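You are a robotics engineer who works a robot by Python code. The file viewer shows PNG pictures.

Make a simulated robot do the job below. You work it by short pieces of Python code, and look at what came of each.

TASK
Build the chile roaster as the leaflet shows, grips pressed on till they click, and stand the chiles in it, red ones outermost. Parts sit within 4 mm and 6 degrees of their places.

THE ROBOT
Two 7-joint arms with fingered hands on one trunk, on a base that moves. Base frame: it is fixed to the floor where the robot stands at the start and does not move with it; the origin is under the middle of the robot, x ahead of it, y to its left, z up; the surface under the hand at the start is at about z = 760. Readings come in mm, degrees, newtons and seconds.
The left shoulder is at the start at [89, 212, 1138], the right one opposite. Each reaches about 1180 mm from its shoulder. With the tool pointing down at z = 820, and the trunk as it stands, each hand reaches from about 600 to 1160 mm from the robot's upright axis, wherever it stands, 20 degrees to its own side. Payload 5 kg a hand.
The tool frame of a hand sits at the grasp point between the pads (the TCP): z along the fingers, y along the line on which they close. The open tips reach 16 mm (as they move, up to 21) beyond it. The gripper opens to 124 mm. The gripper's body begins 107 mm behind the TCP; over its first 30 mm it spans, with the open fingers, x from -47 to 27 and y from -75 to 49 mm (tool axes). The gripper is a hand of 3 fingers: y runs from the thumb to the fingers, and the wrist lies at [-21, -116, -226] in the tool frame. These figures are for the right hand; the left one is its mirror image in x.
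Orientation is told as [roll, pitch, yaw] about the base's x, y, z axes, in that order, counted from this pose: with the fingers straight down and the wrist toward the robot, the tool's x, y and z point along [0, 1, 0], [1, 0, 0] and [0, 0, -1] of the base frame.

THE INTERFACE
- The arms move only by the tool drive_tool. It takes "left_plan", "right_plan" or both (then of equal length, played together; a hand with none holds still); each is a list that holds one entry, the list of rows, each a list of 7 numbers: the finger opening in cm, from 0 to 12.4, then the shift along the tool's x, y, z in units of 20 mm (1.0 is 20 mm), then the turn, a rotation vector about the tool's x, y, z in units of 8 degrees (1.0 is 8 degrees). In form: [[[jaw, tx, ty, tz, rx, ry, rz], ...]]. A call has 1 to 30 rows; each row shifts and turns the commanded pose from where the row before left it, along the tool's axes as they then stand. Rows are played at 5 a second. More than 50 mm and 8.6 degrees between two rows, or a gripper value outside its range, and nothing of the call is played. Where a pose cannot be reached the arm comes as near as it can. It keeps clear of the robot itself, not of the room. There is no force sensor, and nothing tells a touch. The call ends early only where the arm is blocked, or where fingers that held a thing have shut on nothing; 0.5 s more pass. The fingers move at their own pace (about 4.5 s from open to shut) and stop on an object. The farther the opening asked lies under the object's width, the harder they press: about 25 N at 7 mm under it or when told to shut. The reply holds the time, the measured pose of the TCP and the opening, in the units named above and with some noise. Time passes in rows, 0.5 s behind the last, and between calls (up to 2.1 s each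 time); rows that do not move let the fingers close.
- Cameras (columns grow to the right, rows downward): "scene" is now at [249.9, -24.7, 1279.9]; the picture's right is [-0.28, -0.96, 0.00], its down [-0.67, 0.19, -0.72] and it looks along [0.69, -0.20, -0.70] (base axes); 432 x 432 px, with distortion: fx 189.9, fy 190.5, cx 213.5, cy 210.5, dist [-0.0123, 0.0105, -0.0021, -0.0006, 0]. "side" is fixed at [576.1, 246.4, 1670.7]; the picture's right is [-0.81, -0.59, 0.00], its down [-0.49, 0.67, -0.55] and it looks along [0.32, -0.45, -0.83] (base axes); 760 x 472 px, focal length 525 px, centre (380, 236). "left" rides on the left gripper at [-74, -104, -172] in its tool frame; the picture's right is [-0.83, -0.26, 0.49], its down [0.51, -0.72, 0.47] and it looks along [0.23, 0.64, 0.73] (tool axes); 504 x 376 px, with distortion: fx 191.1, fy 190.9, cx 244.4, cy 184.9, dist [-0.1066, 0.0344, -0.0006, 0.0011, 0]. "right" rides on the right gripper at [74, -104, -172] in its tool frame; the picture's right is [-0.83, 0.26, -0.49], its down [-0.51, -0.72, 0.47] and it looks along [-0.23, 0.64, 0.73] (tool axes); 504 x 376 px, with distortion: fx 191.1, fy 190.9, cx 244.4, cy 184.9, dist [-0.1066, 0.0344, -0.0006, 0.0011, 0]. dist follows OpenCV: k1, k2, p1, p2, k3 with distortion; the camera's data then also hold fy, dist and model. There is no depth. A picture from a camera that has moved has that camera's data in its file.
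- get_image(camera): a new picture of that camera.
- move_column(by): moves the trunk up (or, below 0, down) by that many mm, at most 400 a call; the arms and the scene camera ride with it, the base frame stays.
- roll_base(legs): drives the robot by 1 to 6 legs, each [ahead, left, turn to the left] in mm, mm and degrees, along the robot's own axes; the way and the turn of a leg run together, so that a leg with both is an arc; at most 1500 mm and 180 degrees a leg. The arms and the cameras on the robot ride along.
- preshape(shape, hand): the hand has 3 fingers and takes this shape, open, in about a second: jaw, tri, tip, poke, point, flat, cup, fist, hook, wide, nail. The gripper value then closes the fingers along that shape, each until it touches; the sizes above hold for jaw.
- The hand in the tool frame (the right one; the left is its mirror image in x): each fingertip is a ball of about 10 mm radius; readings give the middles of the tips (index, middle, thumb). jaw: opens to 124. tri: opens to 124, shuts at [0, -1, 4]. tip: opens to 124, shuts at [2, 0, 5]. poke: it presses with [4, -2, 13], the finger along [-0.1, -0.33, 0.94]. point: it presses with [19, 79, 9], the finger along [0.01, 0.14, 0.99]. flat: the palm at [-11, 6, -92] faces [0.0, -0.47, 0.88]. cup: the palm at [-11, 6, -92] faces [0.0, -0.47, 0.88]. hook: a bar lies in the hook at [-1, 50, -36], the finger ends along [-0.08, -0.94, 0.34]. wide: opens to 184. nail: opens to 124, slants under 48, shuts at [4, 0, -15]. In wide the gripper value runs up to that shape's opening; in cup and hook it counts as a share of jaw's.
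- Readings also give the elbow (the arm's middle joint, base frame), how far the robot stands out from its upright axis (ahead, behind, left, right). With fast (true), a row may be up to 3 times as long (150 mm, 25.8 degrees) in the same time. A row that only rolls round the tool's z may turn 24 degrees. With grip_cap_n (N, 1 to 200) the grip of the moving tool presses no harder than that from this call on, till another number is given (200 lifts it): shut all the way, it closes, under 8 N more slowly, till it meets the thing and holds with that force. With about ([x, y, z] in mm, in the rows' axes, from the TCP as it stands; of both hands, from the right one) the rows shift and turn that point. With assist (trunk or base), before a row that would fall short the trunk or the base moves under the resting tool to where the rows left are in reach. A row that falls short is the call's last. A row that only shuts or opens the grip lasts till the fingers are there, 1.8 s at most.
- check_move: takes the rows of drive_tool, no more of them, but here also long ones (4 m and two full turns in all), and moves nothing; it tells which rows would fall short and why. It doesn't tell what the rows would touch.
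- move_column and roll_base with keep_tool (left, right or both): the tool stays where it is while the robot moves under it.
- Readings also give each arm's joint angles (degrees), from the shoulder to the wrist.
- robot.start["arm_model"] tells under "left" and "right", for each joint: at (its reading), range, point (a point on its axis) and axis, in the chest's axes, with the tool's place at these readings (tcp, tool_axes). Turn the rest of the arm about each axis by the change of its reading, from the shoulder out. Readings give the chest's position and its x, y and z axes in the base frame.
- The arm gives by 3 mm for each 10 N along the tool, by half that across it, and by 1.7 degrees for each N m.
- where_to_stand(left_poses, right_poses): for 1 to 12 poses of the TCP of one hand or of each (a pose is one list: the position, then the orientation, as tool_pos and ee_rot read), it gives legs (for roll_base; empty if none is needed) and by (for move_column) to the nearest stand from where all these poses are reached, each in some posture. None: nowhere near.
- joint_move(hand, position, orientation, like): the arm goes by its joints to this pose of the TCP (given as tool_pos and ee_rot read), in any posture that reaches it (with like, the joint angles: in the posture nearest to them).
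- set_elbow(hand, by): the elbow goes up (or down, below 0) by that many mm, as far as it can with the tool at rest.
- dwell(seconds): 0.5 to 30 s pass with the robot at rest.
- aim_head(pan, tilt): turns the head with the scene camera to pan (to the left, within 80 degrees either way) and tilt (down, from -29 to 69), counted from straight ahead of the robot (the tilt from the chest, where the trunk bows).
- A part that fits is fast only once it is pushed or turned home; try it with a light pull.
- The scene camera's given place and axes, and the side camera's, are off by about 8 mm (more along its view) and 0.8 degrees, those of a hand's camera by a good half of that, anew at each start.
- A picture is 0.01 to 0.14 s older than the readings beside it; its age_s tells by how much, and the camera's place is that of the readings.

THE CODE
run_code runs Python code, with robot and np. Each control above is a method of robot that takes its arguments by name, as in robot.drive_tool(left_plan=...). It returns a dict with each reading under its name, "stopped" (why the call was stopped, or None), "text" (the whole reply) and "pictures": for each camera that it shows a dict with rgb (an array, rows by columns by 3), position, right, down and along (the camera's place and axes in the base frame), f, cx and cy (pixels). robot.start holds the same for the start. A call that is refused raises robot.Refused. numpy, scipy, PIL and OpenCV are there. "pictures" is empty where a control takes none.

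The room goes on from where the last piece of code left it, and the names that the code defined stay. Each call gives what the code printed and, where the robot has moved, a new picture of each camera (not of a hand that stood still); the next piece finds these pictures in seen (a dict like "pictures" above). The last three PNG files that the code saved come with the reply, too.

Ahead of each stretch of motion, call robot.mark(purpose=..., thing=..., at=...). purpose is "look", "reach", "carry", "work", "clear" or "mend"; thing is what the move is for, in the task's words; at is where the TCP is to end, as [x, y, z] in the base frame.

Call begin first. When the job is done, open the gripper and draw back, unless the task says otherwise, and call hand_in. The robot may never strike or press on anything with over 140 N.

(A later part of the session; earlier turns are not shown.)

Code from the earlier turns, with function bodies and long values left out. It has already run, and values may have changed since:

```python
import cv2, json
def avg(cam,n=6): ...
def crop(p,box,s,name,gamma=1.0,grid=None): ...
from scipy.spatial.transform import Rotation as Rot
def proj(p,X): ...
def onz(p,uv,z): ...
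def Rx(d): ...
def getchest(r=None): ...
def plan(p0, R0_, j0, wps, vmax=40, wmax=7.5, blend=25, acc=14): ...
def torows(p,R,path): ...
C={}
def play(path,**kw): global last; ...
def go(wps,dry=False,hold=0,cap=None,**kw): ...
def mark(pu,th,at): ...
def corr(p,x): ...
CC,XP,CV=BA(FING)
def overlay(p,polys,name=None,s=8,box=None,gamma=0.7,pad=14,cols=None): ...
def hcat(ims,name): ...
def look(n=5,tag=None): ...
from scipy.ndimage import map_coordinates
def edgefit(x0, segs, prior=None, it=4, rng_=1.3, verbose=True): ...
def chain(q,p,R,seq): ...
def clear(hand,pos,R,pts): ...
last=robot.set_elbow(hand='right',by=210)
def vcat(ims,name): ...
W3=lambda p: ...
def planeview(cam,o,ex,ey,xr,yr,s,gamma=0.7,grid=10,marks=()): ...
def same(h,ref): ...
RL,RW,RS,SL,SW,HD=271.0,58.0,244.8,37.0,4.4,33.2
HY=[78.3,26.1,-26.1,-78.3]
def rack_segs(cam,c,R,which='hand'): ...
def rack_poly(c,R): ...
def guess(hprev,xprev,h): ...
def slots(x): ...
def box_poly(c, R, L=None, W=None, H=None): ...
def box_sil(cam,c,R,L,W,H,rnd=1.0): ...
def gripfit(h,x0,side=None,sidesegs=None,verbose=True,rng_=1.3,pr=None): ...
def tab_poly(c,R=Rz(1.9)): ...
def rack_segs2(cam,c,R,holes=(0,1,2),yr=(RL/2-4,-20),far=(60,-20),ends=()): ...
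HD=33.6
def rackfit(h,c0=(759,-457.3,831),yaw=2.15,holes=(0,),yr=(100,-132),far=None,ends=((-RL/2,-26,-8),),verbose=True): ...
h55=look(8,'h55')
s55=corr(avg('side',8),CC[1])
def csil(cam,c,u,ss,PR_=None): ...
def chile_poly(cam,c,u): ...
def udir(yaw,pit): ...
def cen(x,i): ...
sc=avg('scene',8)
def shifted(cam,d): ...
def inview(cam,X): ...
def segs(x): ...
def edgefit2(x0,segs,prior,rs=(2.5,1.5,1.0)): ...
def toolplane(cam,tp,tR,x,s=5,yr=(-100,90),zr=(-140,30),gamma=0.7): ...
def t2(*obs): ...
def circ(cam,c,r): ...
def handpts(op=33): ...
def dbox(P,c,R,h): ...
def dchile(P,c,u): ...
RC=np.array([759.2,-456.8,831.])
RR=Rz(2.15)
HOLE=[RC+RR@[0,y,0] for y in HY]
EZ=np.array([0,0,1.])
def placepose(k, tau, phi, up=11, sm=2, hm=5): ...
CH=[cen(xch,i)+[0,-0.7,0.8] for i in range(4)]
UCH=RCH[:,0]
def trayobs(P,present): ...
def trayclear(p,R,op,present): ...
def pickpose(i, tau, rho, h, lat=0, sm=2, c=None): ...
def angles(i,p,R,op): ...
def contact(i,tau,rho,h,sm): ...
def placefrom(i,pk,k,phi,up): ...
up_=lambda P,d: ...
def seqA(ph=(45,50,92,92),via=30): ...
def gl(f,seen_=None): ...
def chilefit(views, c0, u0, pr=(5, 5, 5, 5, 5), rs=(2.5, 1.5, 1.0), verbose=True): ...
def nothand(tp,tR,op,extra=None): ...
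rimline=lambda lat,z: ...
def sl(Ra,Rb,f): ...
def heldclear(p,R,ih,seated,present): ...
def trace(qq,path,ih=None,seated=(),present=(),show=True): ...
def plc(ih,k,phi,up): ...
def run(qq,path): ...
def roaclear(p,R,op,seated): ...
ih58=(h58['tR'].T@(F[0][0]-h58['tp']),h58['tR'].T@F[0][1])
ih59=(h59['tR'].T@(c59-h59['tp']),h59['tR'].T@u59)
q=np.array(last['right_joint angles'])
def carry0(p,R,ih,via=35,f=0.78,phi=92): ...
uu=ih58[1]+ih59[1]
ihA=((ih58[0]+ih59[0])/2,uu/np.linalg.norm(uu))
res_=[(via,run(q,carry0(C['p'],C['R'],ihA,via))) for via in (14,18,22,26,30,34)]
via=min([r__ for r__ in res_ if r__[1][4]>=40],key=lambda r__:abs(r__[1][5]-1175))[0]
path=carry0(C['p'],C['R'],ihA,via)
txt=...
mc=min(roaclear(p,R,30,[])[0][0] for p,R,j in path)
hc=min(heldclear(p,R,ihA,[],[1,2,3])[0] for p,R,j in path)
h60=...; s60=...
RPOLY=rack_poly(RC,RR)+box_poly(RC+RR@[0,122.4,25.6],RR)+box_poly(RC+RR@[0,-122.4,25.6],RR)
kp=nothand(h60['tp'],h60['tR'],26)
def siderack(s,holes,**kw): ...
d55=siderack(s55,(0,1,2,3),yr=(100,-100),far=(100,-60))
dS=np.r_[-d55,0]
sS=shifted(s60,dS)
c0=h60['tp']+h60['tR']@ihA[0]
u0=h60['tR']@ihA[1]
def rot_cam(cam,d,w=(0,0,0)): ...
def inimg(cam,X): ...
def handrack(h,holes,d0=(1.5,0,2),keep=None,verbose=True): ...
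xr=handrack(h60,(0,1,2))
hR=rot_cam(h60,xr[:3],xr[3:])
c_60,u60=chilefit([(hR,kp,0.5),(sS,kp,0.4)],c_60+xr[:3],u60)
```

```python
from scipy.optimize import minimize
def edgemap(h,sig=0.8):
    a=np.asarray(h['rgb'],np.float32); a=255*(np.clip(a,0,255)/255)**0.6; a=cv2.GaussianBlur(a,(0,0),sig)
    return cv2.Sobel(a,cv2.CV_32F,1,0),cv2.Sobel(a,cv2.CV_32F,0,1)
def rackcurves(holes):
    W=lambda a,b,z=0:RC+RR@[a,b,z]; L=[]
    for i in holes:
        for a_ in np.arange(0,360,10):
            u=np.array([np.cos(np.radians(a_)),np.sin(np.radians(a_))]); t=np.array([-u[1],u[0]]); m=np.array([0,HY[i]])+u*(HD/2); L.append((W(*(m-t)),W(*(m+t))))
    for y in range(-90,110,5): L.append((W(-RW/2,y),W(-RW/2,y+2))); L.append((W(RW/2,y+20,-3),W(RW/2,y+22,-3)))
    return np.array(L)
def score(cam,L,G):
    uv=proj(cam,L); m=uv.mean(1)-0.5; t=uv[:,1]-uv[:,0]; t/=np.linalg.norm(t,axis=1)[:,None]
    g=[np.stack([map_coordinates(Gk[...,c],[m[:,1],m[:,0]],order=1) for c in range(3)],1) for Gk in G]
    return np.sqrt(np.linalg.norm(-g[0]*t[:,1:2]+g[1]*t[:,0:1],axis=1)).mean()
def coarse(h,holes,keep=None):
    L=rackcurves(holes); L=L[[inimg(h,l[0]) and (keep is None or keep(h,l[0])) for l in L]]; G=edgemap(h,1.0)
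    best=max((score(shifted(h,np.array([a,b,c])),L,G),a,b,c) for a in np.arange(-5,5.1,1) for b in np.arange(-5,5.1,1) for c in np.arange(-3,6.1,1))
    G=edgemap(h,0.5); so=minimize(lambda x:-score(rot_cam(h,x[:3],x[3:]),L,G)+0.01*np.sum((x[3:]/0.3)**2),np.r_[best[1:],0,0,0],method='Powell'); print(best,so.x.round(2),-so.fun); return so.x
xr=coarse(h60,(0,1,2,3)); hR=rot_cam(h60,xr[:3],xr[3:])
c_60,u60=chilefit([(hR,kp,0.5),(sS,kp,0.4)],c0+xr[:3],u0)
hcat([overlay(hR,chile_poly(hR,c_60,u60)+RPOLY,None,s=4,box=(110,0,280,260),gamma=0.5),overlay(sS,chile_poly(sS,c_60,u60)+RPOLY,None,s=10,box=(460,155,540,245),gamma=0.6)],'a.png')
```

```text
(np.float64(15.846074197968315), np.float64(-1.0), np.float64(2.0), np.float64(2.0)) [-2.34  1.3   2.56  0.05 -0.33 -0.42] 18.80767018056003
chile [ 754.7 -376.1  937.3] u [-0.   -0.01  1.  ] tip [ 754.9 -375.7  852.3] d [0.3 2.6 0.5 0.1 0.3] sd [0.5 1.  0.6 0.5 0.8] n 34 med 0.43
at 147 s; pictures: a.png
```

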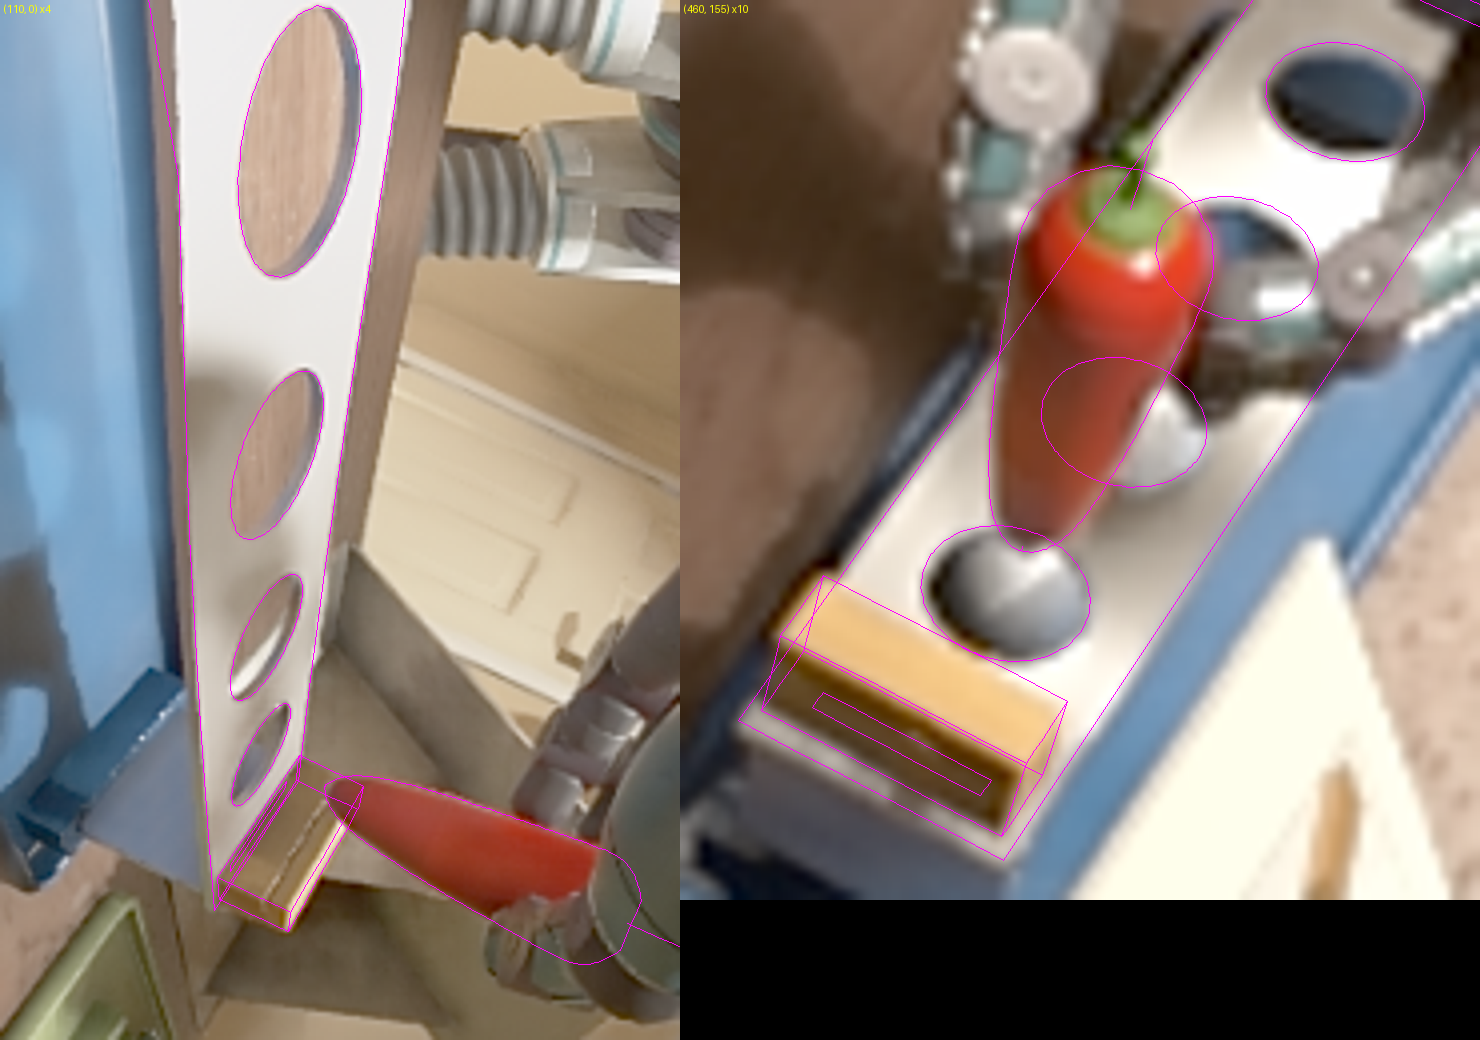

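```python
def upright(u):
    ax=np.cross(u,EZ); return Rot.from_rotvec(ax).as_matrix()
D=upright(u60)
def tgt(c,u,k,zc):
    D=upright(u); return HOLE[k]*[1,1,0]+[0,0,zc]+D@(C['p']-c),D@C['R']
p1,R1=tgt(c_60,u60,0,922); p2,R2=tgt(c_60,u60,0,872)
print(p2-C['p'],roaclear(p2,R2,28,[])[:4])
go([(p1,R1,0),(p2,R2,0)],vmax=16,blend=8)
h61=look(8,'red in hole 1'); s61=corr(avg('side',8),CC[1]); sS=shifted(s61,dS)
c1=HOLE[0]*[1,1,0]+[0,0,872]; hR=rot_cam(h61,xr[:3],xr[3:])
hcat([overlay(hR,chile_poly(hR,c1,EZ)+RPOLY+[np.array([HOLE[0]*[1,1,0]+[a,b,767] for a,b in ((-5,0),(5,0),(0,0),(0,-5),(0,5))])],None,s=6,box=(140,130,290,280),gamma=0.5),overlay(sS,chile_poly(sS,c1,EZ)+RPOLY,None,s=10,box=(460,165,540,255),gamma=0.6)],'a.png')
```

```text
[  1.53  -2.56 -65.27] [(3.8, 'index-rack'), (13.4, 'thumb-rack'), (13.5, 'palm-rack'), (27.8, 'middle-rack')]
t 148.3 stopped None pos [ 756.2 -389.4  855. ] rot [-78.0, 1.8, -177.4] open 26.0 | meas-cmd [ 0.68 -0.22  0.15] [-0.16 -0.25  0.23]
   q [107.4, 63.7, -121.5, 98.3, -6.6, 66.5, -30.9] elbow [682.5, -889.4, 1202.8] chest [ 215.5 -399.5 1264.2] clear 29 cam-table tips [[7.7, 20.1, 4.6], [-15.9, 22.5, 5.4], [1.6, -25.3, 4.5]]
view 61 red in hole 1 tool [ 756.68 -390.03  854.86] [ -78.05    1.79 -177.42] minus cmd [ 1.17 -0.85  0.01]
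at 148 s; pictures: scene, right, side, a.png
```

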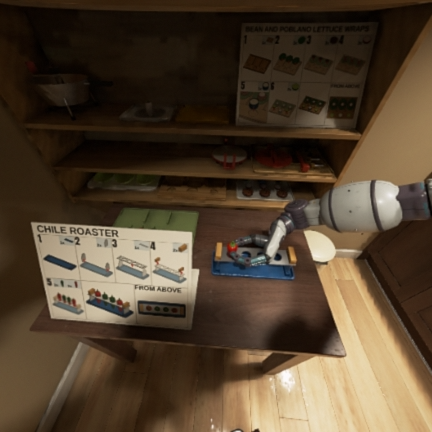

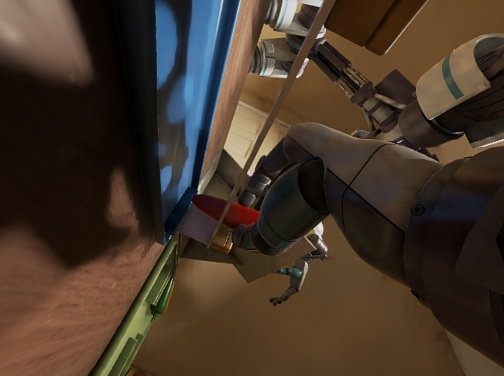

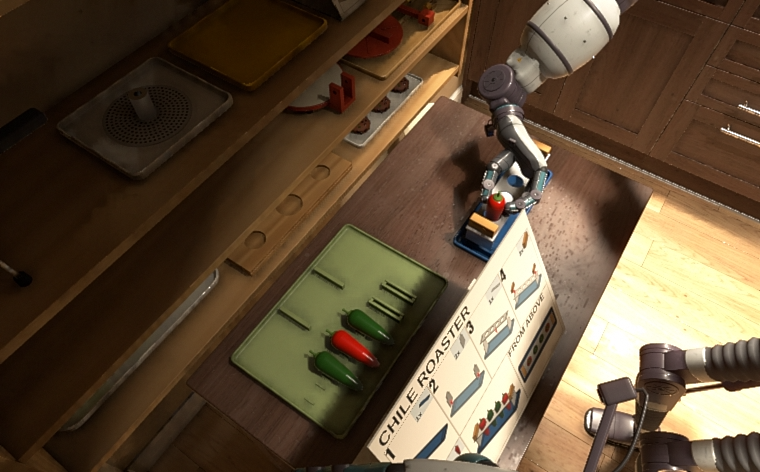

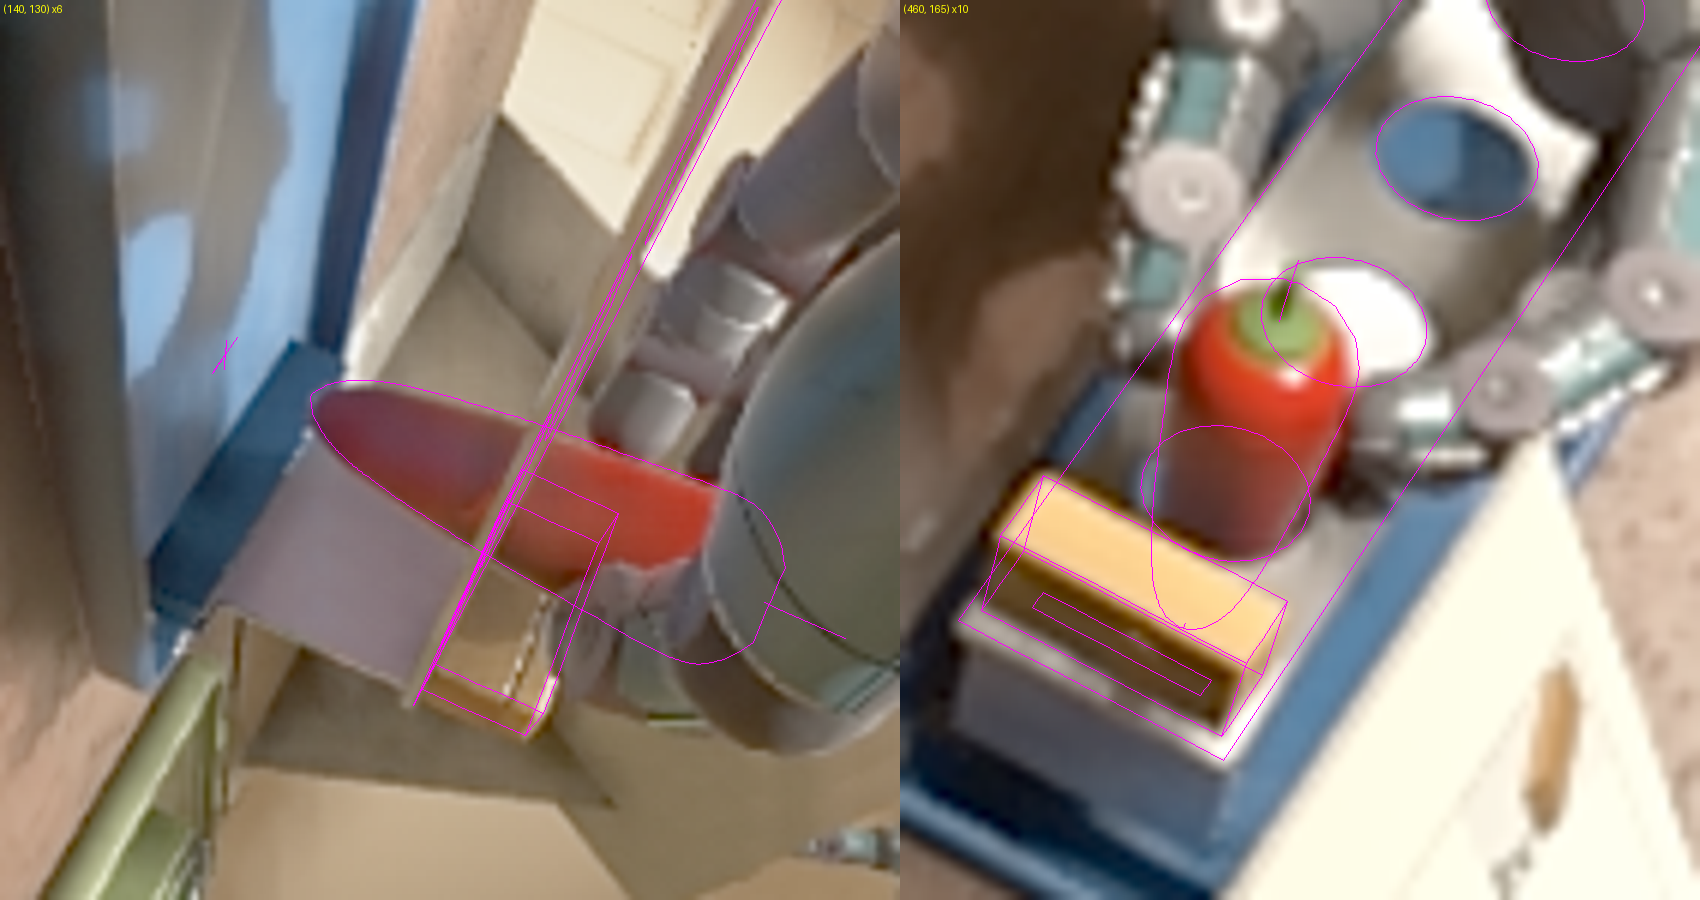

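```python
def rackvis(cam,X):
    # not hidden by the rack or the left grip, and not at the rack's edge
    v=cam['position']-X
    for zz in (831.5,827.5):
        t=(zz-X[2])/v[2] if abs(v[2])>1e-6 else -1
        if 0<t<1:
            l=RR.T@(X+t*v-RC)
            if abs(l[0])<31 and abs(l[1])<138: return False
    Q=X+np.linspace(0,0.15,40)[:,None]*v
    return abs(X[2]-829.5)>4 and dbox(Q,RC+RR@[0,122.4,12.8],RR,[26.3,8.6,12.8]).min()>2
kp=nothand(h61['tp']+[0,0,2],h61['tR'],26,rackvis)
c_61,u61=chilefit([(hR,kp,0.5),(sS,kp,0.4)],c1,EZ,pr=(3,3,3,1,1))
hcat([crop(sS,(475,185,520,230),20,None,0.7),overlay(sS,chile_poly(sS,c_61,u61)+RPOLY,None,s=20,box=(475,185,520,230),gamma=0.7)],'a.png')
overlay(hR,chile_poly(hR,c_61,u61)+RPOLY[:1]+RPOLY[7:13],'b.png',s=12,box=(180,170,275,260),gamma=0.5)
```

```text
chile [ 755.2 -378.1  872.1] u [-0.02 -0.02  1.  ] tip [ 756.8 -376.5  787.1] d [-1.1  0.4  0.1  1.   1.2] sd [0.5 1.  0.7 1.1 1.5] n 18 med 0.59
at 148 s; pictures: a.png, b.png
```

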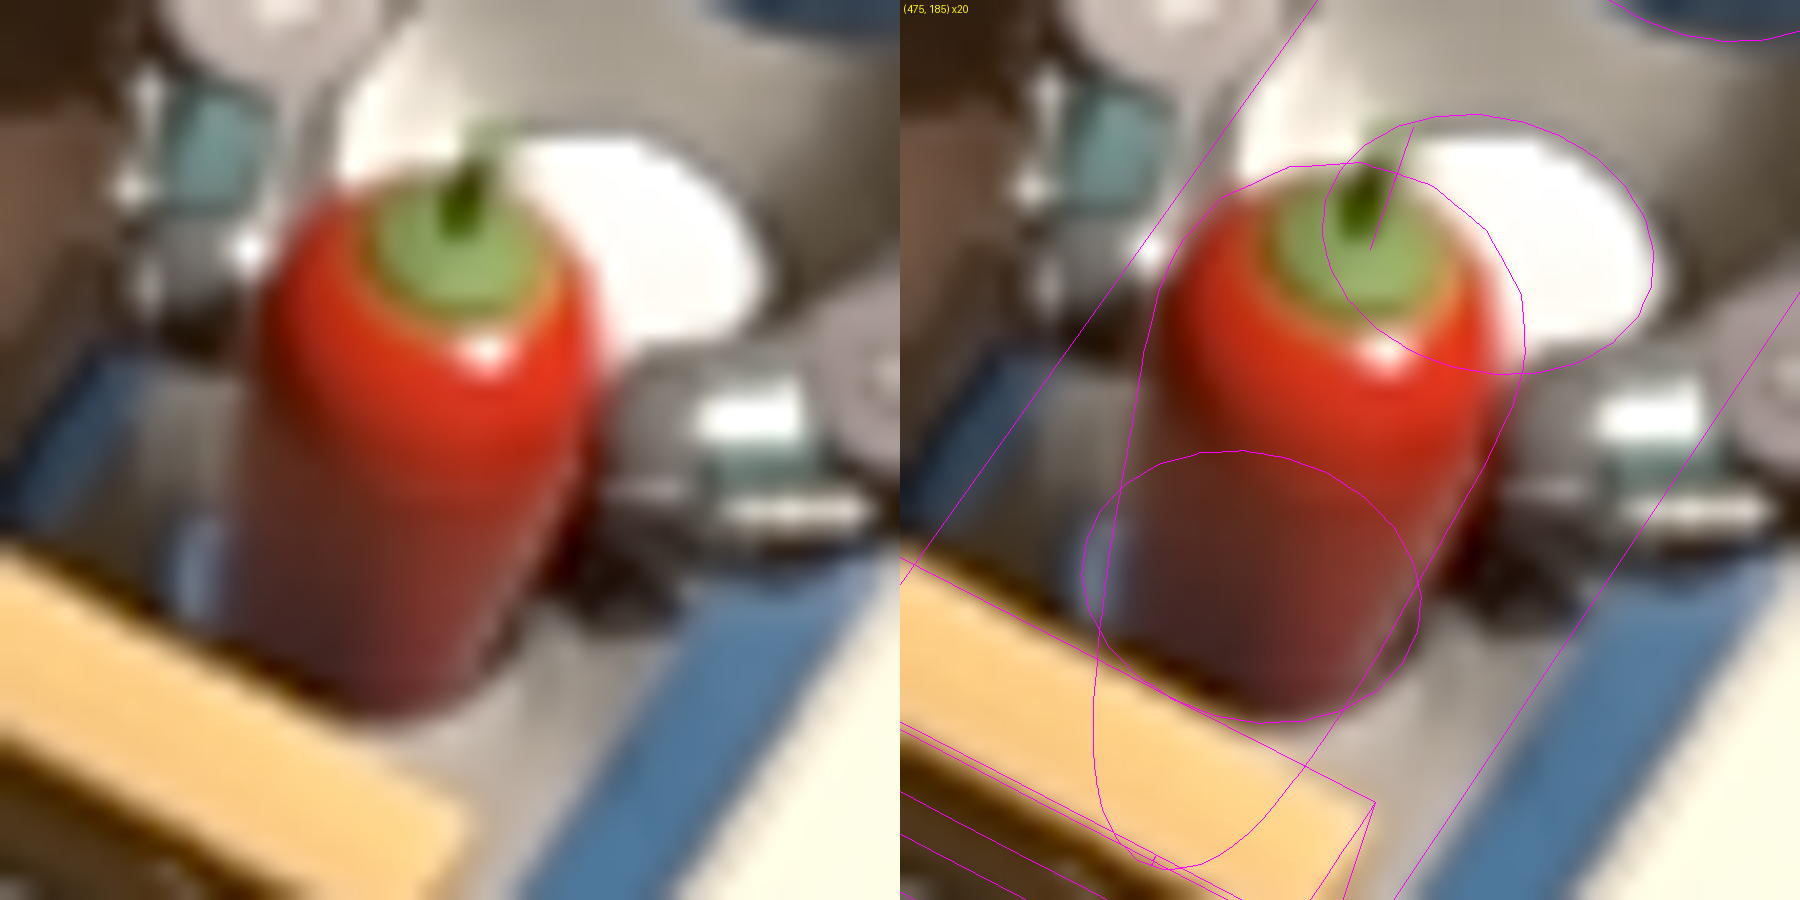

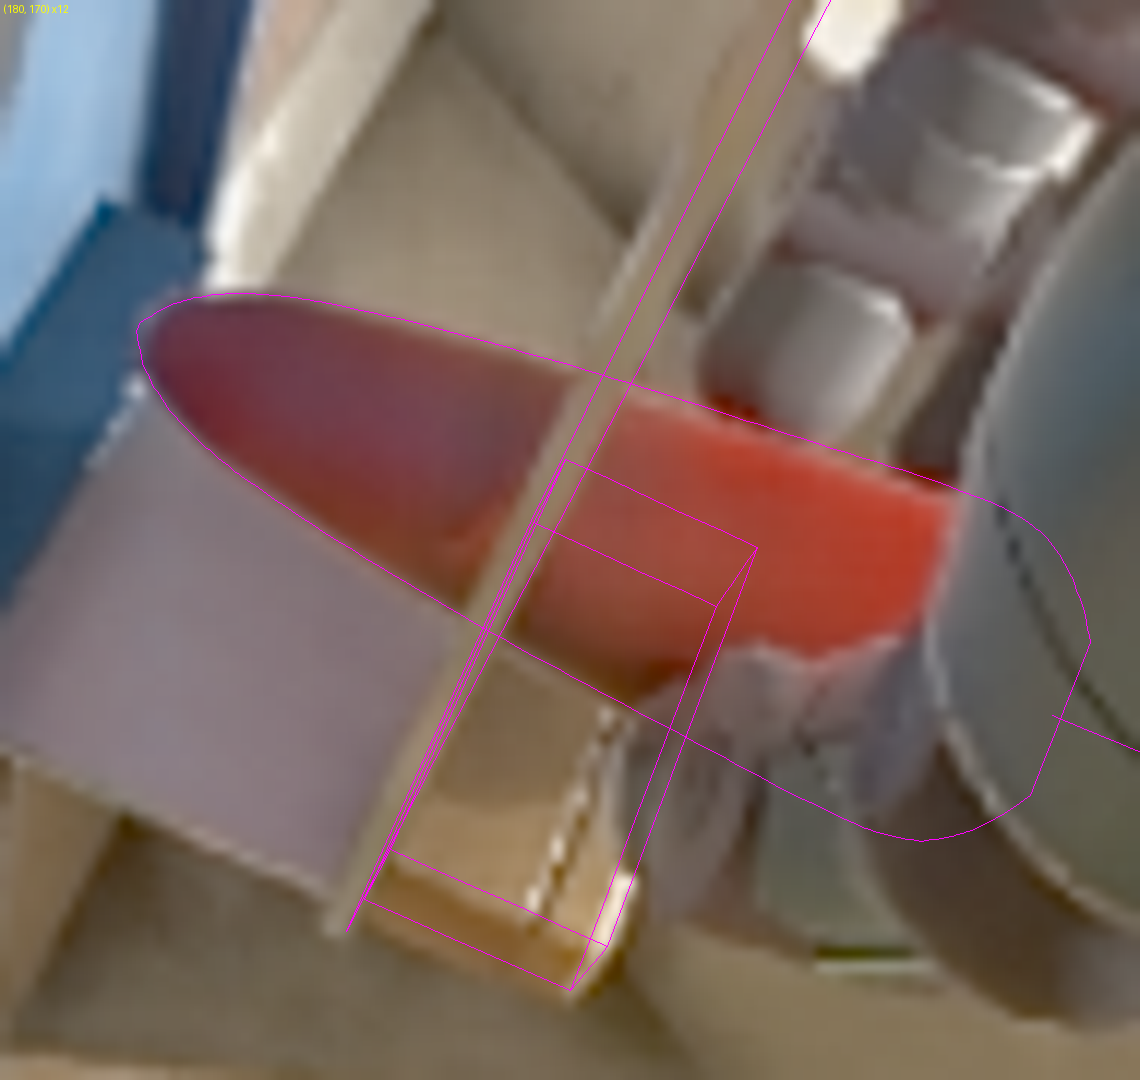

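```python
pl_=C['p']+[0.3,-0.7,-5]
path=plan(C['p'],C['R'],0,[(pl_,C['R'],0)],vmax=4)
play(path)
mark('clear','red chile',pl_+[0,-30,60])
play([(pl_,C['R'],j) for j in (27,30.2,33.4,36.6,40)])
h62=look(8,'red released'); s62=corr(avg('side',8),CC[1]); sS=shifted(s62,dS); hR=rot_cam(h62,xr[:3],xr[3:])
c1=HOLE[0]*[1,1,0]+[0,0,853]
hcat([overlay(hR,chile_poly(hR,c1,EZ)+RPOLY[:1]+RPOLY[7:13],None,s=8,box=(165,155,278,268),gamma=0.5),overlay(sS,chile_poly(sS,c1,EZ)+RPOLY,None,s=15,box=(470,180,530,240),gamma=0.6)],'a.png')
```

```text
t 149.1 stopped None pos [ 757.3 -391.6  849.3] rot [-78.0, 1.8, -177.4] open 26.0 | meas-cmd [ 1.48 -1.72 -0.55] [-0.16 -0.25  0.23]
   q [106.9, 63.4, -121.4, 97.7, -6.5, 66.8, -31.3] elbow [684.4, -883.4, 1198.7] chest [ 215.7 -399.4 1264.2] clear 23 cam-table tips [[7.7, 20.1, 4.6], [-15.9, 22.5, 5.4], [1.6, -25.3, 4.5]]
t 150.9 stopped None pos [ 756.9 -391.7  849.3] rot [-78.0, 1.8, -177.4] open 38.7 | meas-cmd [ 1.08 -1.82 -0.55] [-0.16 -0.25  0.23]
   q [106.9, 63.5, -121.4, 97.7, -6.6, 66.7, -31.3] elbow [684.4, -883.4, 1198.7] chest [ 215.6 -399.5 1264.2] clear 23 cam-table tips [[9.4, 29.0, 4.3], [-16.0, 30.0, 4.8], [-0.1, -31.7, 3.5]]
view 62 red released tool [ 757.53 -391.3   848.52] [ -77.98    1.82 -177.42] minus cmd [ 1.71 -1.42 -1.34]
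at 151 s; pictures: scene, right, side, a.png
```

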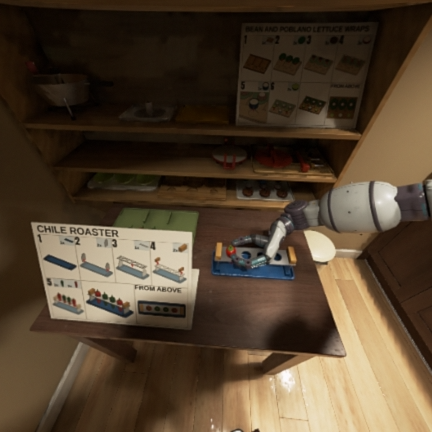

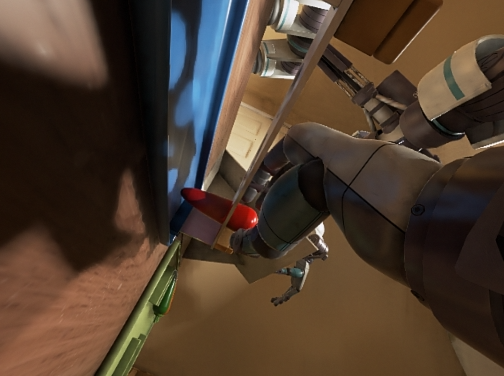

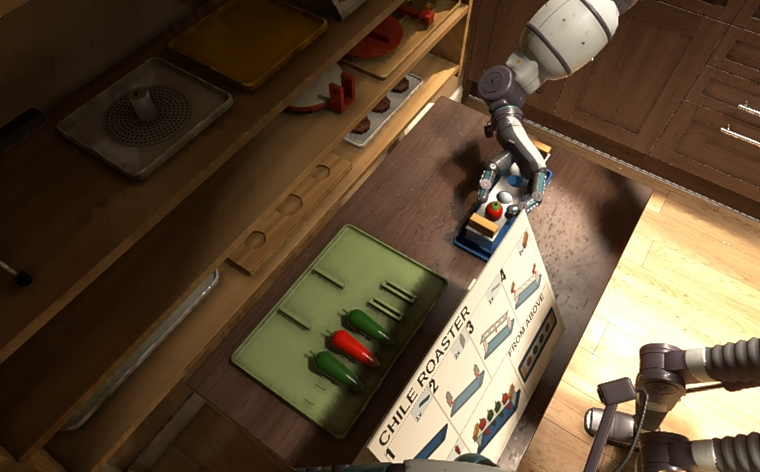

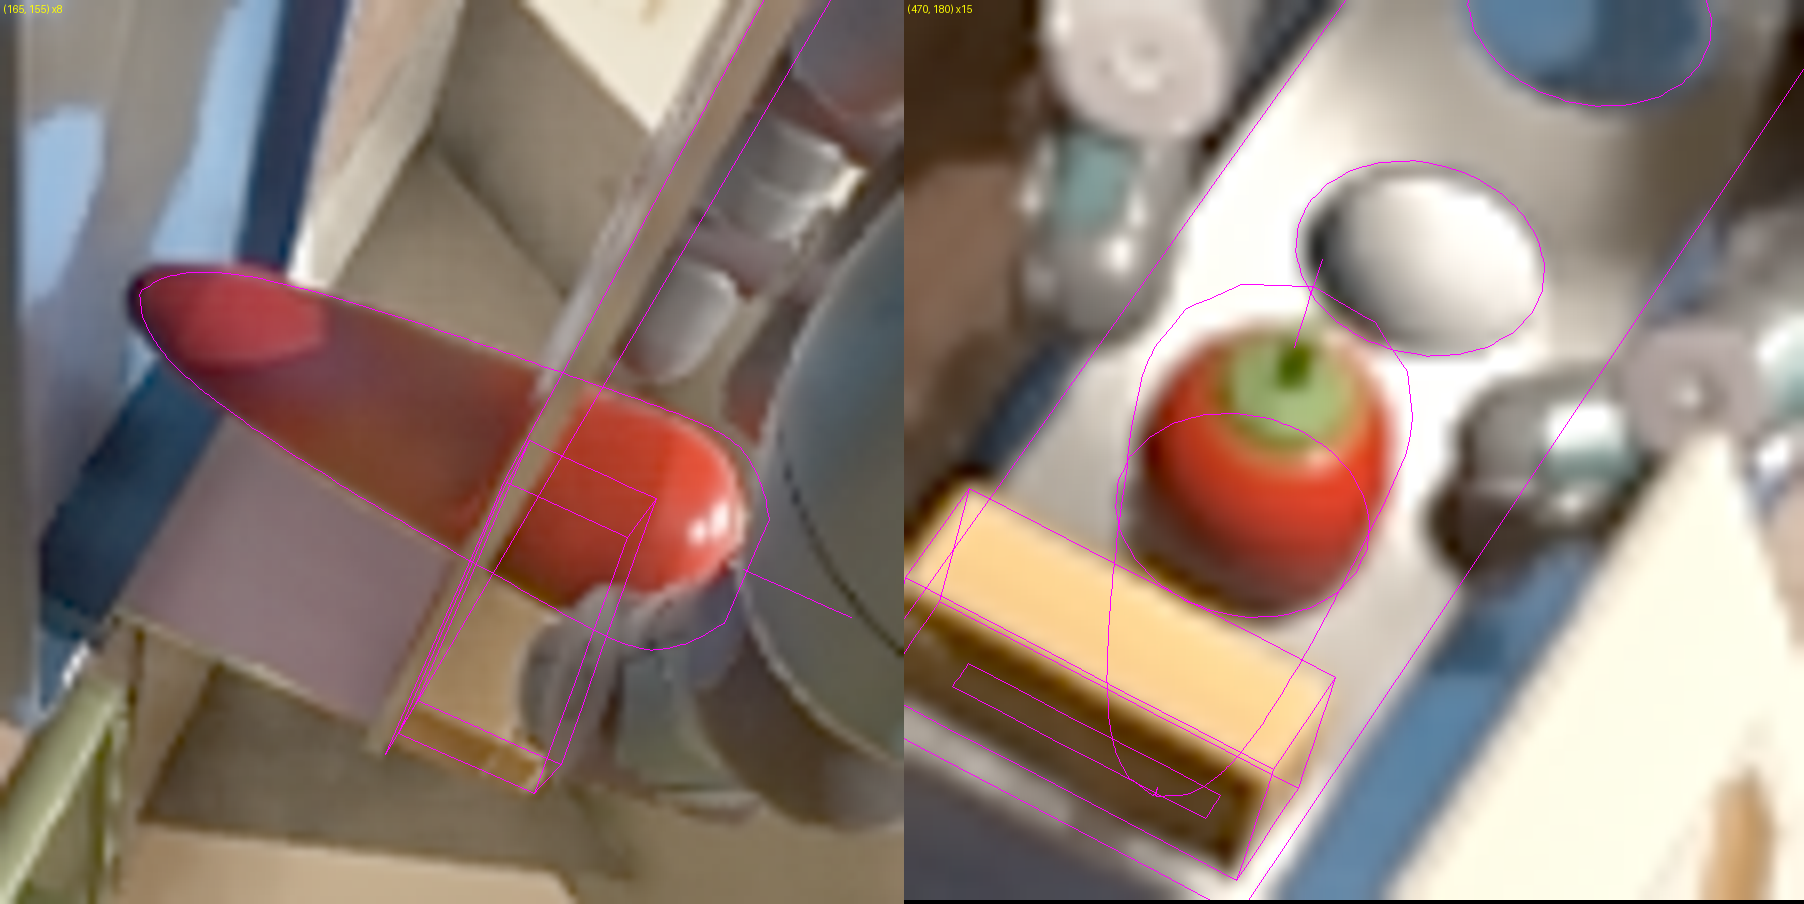

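```python
kp=nothand(h62['tp']+[0,0,2],h62['tR'],39,rackvis)
c_62,u62=chilefit([(hR,kp,0.5),(sS,kp,0.4)],c1+[0,0,-2.5],EZ,pr=(3,3,3,4,4))
print('tilt',np.degrees(np.arccos(u62[2])))
def capcentre(s,c,rad=7):
    uv=proj(s,c); x0,y0=int(uv[0])-rad,int(uv[1])-rad; a=np.asarray(s['rgb'],float)[y0:y0+2*rad+1,x0:x0+2*rad+1]
    w=np.clip((a[...,1]-np.maximum(a[...,0],a[...,2])+4)/10,0,1); Y,X=np.mgrid[y0:y0+2*rad+1,x0:x0+2*rad+1]+0.5
    return np.array([(w*X).sum(),(w*Y).sum()])/w.sum()
print(capcentre(sS,c_62+[0,0,16]),proj(sS,HOLE[0]*[1,1,0]+[0,0,c_62[2]+16]),onz(sS,(470+(1290-904)/15,180+402/15),c_62[2]+15.5))
hcat([overlay(hR,chile_poly(hR,c_62,u62),None,s=8,box=(165,155,278,268),gamma=0.5),overlay(sS,chile_poly(sS,c_62,u62),None,s=15,box=(470,180,530,240),gamma=0.6)],'a.png')
al=lambda cam,X:True
for i in (1,2,3):
    a_=chilefit([(s55,al,0.4)],CH[i]+[0,-2,0],UCH,pr=(4,4,0.1,0.3,3),verbose=False); b_=chilefit([(s62,al,0.4)],CH[i]+[0,-2,0],UCH,pr=(4,4,0.1,0.3,3),verbose=False); print(i,(b_[0]-a_[0]).round(1),(b_[1]-a_[1]).round(3))
cp,cR=getchest(); q=np.array(last['right_joint angles'])
A3=pickpose(3,15,-14,6.0,-1.0,1)
print(trayclear(*A3,34,[2,3])[:6],angles(3,*A3,34))
def back(A,j=34,x1=800,x2=850):
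    p,R=C['p'],C['R']
    return plan(p,R,C['j'],[(p+[0,-6,52],R,C['j']),(np.array([x1,-335,935.]),sl(R,A[1],0.3),j),(np.array([x2,-190,905.]),sl(R,A[1],0.72),j),(A[0]+[3,-20,70],sl(R,A[1],0.97),j),(A[0]+[0,0,28],A[1],j)],vmax=40,wmax=7.8,blend=22)
path=back(A3); q1=trace(q,path,None,(0,),(1,2,3))
```

```text
chile [ 754.7 -375.5  850.2] u [-0.02  0.05  1.  ] tip [ 756.5 -379.5  765.3] d [-1.5  3.  -0.3  1.4 -2.6] sd [0.4 0.7 0.8 1.5 2. ] n 24 med 0.49
tilt 2.94860830555784
[495.01 203.7 ] [495.91 203.58] [ 752.81 -371.89  865.71]
1 [-0.6 -3.  -0. ] [ 0.   -0.04 -0.  ]
2 [ 0.2  0.  -0. ] [-0.  0. -0.]
3 [-2.  -0.6 -0. ] [ 0.   -0.01 -0.  ]
[(-2.0, 'middle-ch2'), (-1.5, 'middle-ch3'), (-1.0, 'thumb-holder'), (1.7, 'index-ch3'), (2.3, 'thumb-ch3'), (3.6, 'index-ch2')] (array([-22.7,   1. , -14.4]), array([29., 16.,  0.]))
[ 756. -391.  858.] [ 107.   64. -121.   99.   -6.   67.  -31.] 0.1 el 1202 31 cam-table (3.4, 'thumb-ch0') fore 37 (33.2, 'cam-floor') 
[ 756. -393.  879.] [ 109.   65. -121.  100.   -7.   67.  -29.] 0.0 el 1212 52 cam-table (9.5, 'index-ch0') fore 48 (54.2, 'cam-floor') 
[ 759. -392.  903.] [ 112.   67. -121.  102.   -7.   66.  -24.] 0.0 el 1223 77 cam-table (18.4, 'index-ch0') fore 65 (79.8, 'cam-floor') 
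[ 768. -379.  911.] [ 114.   66. -122.  103.   -5.   63.  -17.] 0.0 el 1229 90 cam-table (14.7, 'index-ch0') fore 74 (92.4, 'cam-floor') 
[ 778. -365.  919.] [ 116.   66. -122.  104.   -3.   59.  -10.] 0.0 el 1236 104 fore-shelf (23.4, 'index-ch0') fore 86 (106.3, 'cam-floor') 
[ 788. -352.  926.] [ 118.   65. -123.  105.   -2.   56.   -2.] 0.0 el 1244 102 fore-shelf (37.9, 'index-ch0') fore 98 (122.1, 'cam-floor') 
[ 797. -338.  933.] [ 120.   64. -124.  105.   -0.   52.    5.] 0.0 el 1253 99 fore-shelf (54.9, 'index-ch0') fore 112 (139.2, 'cam-floor') 
[ 806. -318.  932.] [ 121.   61. -125.  105.    2.   48.   12.] 0.0 el 1260 92 fing-leaf (66.9, 'index-gripL') fore 119 (143.1, 'thumb-floor') 
[ 814. -296.  927.] [ 122.   58. -126.  104.    4.   44.   18.] 0.0 el 1266 85 fing-leaf (72.0, 'thumb-gripL') fore 124 (137.1, 'thumb-floor') 
[ 821. -273.  922.] [ 123.   55. -127.  103.    6.   40.   24.] 0.0 el 1274 88 fing-leaf (79.1, 'thumb-gripL') fore 129 (131.5, 'thumb-floor') 
[ 829. -250.  917.] [ 125.   51. -128.  102.    8.   36.   31.] 0.0 el 1283 86 fore-shelf (87.8, 'thumb-gripL') fore 136 (126.1, 'thumb-floor') 
[ 837. -227.  913.] [ 126.   47. -130.  101.   11.   33.   37.] 0.0 el 1293 80 fore-shelf (96.9, 'thumb-gripL') fore 142 (121.2, 'thumb-floor') 
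[ 845. -205.  908.] [ 127.   43. -132.   98.   13.   30.   44.] 0.0 el 1305 74 fore-shelf (106.4, 'cam-ch0') fore 149 (116.5, 'thumb-floor') 
[ 849. -180.  901.] [ 128.   39. -133.   96.   16.   28.   51.] 0.0 el 1315 69 fore-shelf (108.3, 'cam-ch0') fore 153 (109.8, 'thumb-floor') 
[ 847. -151.  890.] [ 129.   34. -135.   94.   19.   26.   57.] 0.0 el 1322 70 fore-shelf (103.7, 'thumb-table') fore 150 (99.4, 'thumb-floor') 
[ 844. -122.  879.] [ 129.   28. -137.   91.   22.   24.   64.] 0.0 el 1329 70 fore-shelf (93.6, 'thumb-table') fore 149 (77.7, 'middle-ch3') 
[842. -93. 867.] [ 129.   23. -139.   88.   25.   24.   71.] 0.0 el 1334 69 fore-shelf (83.6, 'thumb-table') fore 153 (57.5, 'middle-ch3') 
[840. -72. 847.] [ 128.   19. -141.   84.   27.   24.   75.] 0.0 el 1325 68 fore-shelf (63.8, 'thumb-table') fore 150 (35.8, 'middle-ch3') 
[839. -63. 828.] [ 126.   17. -141.   82.   28.   24.   76.] 0.0 el 1311 68 fore-shelf (45.3, 'thumb-table') fore 142 (20.2, 'middle-ch3') 
[838. -59. 821.] [ 125.   16. -141.   81.   28.   23.   76.] 0.1 el 1306 68 fore-shelf (38.3, 'thumb-table') fore 139 (13.3, 'thumb-ch3')
at 151 s; pictures: a.png
```

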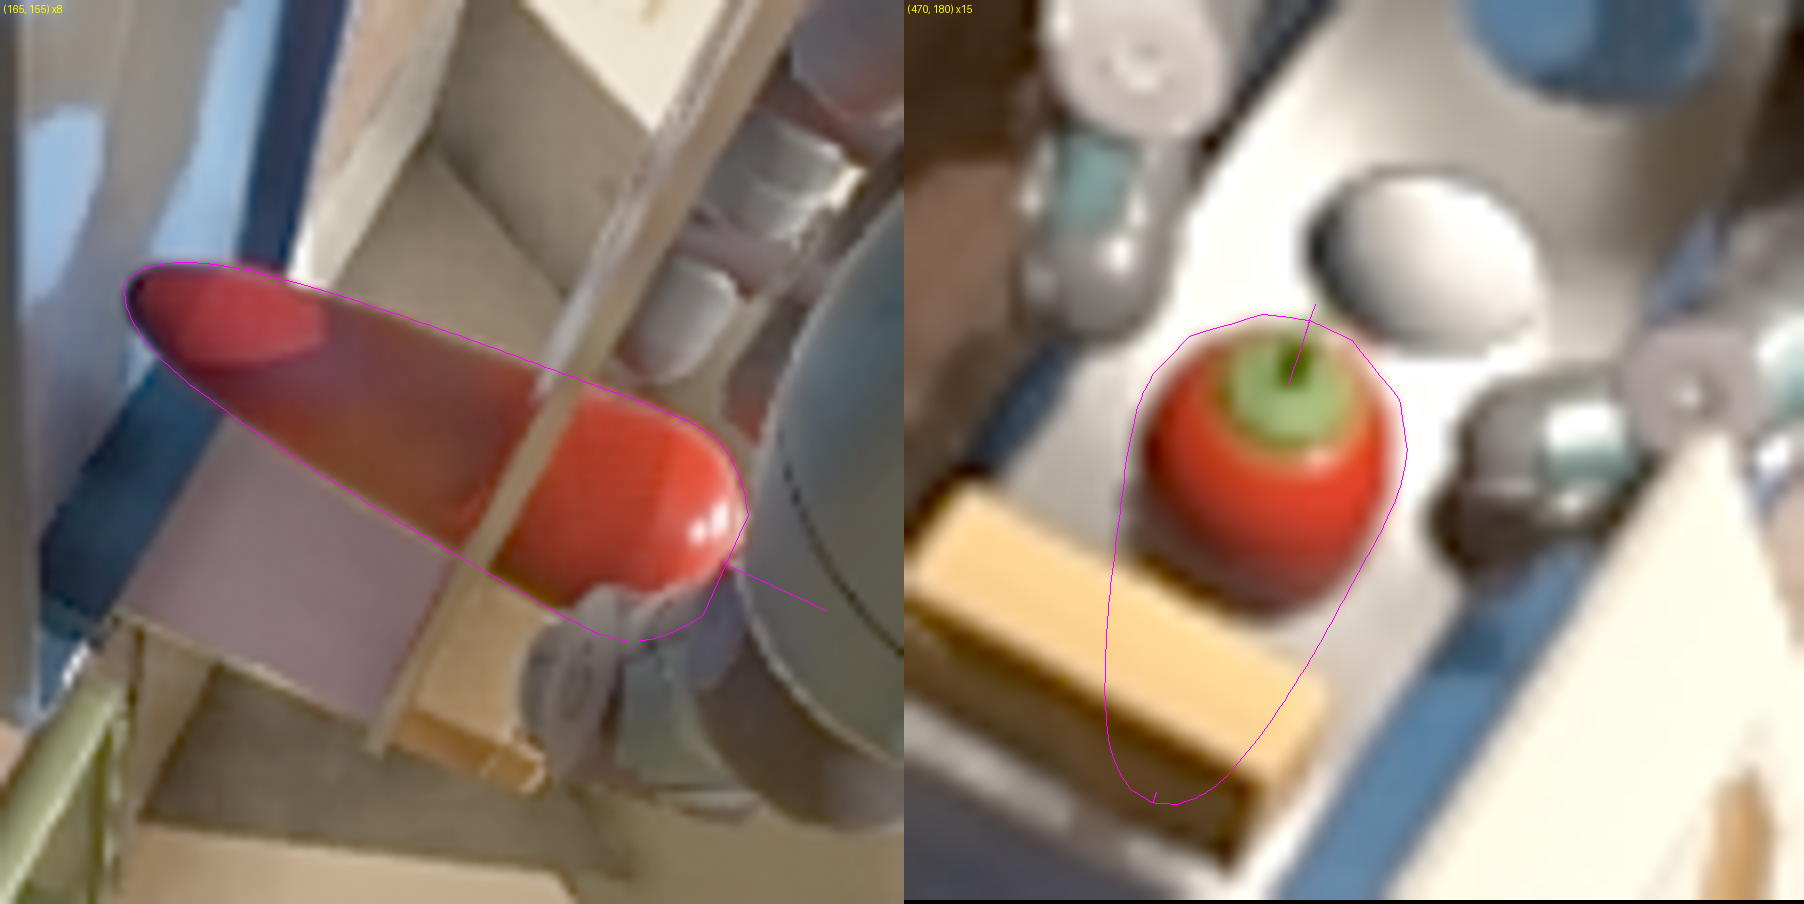

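```python
c62=avg('scene',12); print(c62['position'],c62['along'])
def scenefit(c,holes,keep=None):
    W=lambda a,b,z=0:RC+RR@[a,b,z]; L=[]
    for i in holes:
        for a_ in np.arange(0,360,15):
            u=np.array([np.cos(np.radians(a_)),np.sin(np.radians(a_))]); t=np.array([-u[1],u[0]]); m=np.array([0,HY[i]])+u*(HD/2); z=-1.5*max(u[0],0); L.append((W(*(m-t),z),W(*(m+t),z)))
    for y in range(-110,110,5): L.append((W(-RW/2,y,-2),W(-RW/2,y+2,-2))); L.append((W(RW/2,y),W(RW/2,y+2)))
    for x in range(-22,23,3): L.append((W(x,131,25.6),W(x+2,131,25.6))); L.append((W(x,113.8,25.6),W(x+2,113.8,25.6))); L.append((W(x,-131,25.6),W(x+2,-131,25.6)))
    L=np.array([l for l in L if keep is None or keep(c,l[0])]); G=edgemap(c,0.7)
    best=max((score(shifted(c,np.array([a,b,0])),L,G),a,b) for a in np.arange(-24,24.1,1.5) for b in np.arange(-24,24.1,1.5))
    so=minimize(lambda x:-score(rot_cam(c,x[:3],x[3:]),L,G)+0.01*np.sum((x[3:]/0.6)**2)+0.01*(x[2]/8)**2,np.r_[best[1:],0,0,0,0],method='Powell'); print(best,so.x.round(2),-so.fun); return so.x
xs=scenefit(sc,(0,1,2),nothand(h55['tp'],h55['tR'],34)); cS=rot_cam(sc,xs[:3],xs[3:]); cS0=dict(cS); cS['rgb']=c62['rgb']
c1=HOLE[0]*[1,1,0]+[0,0,850.3]
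vcat([overlay(cS0,RPOLY,None,s=14,box=(205,232,305,284),gamma=0.6),overlay(cS,chile_poly(cS,c1,EZ)+RPOLY[:1]+RPOLY[7:13],None,s=14,box=(205,232,305,284),gamma=0.6)],'a.png')
crop(cS,(210,235,255,280),22,'b.png',0.6)
```

```text
[ 377.9 -360.4 1406.9] [ 0.71  0.07 -0.7 ]
(np.float64(16.759655684967644), np.float64(4.5), np.float64(7.5)) [ 4.    3.72 -4.15 -0.02 -0.12  0.53] 16.881885908803735
at 151 s; pictures: a.png, b.png
```

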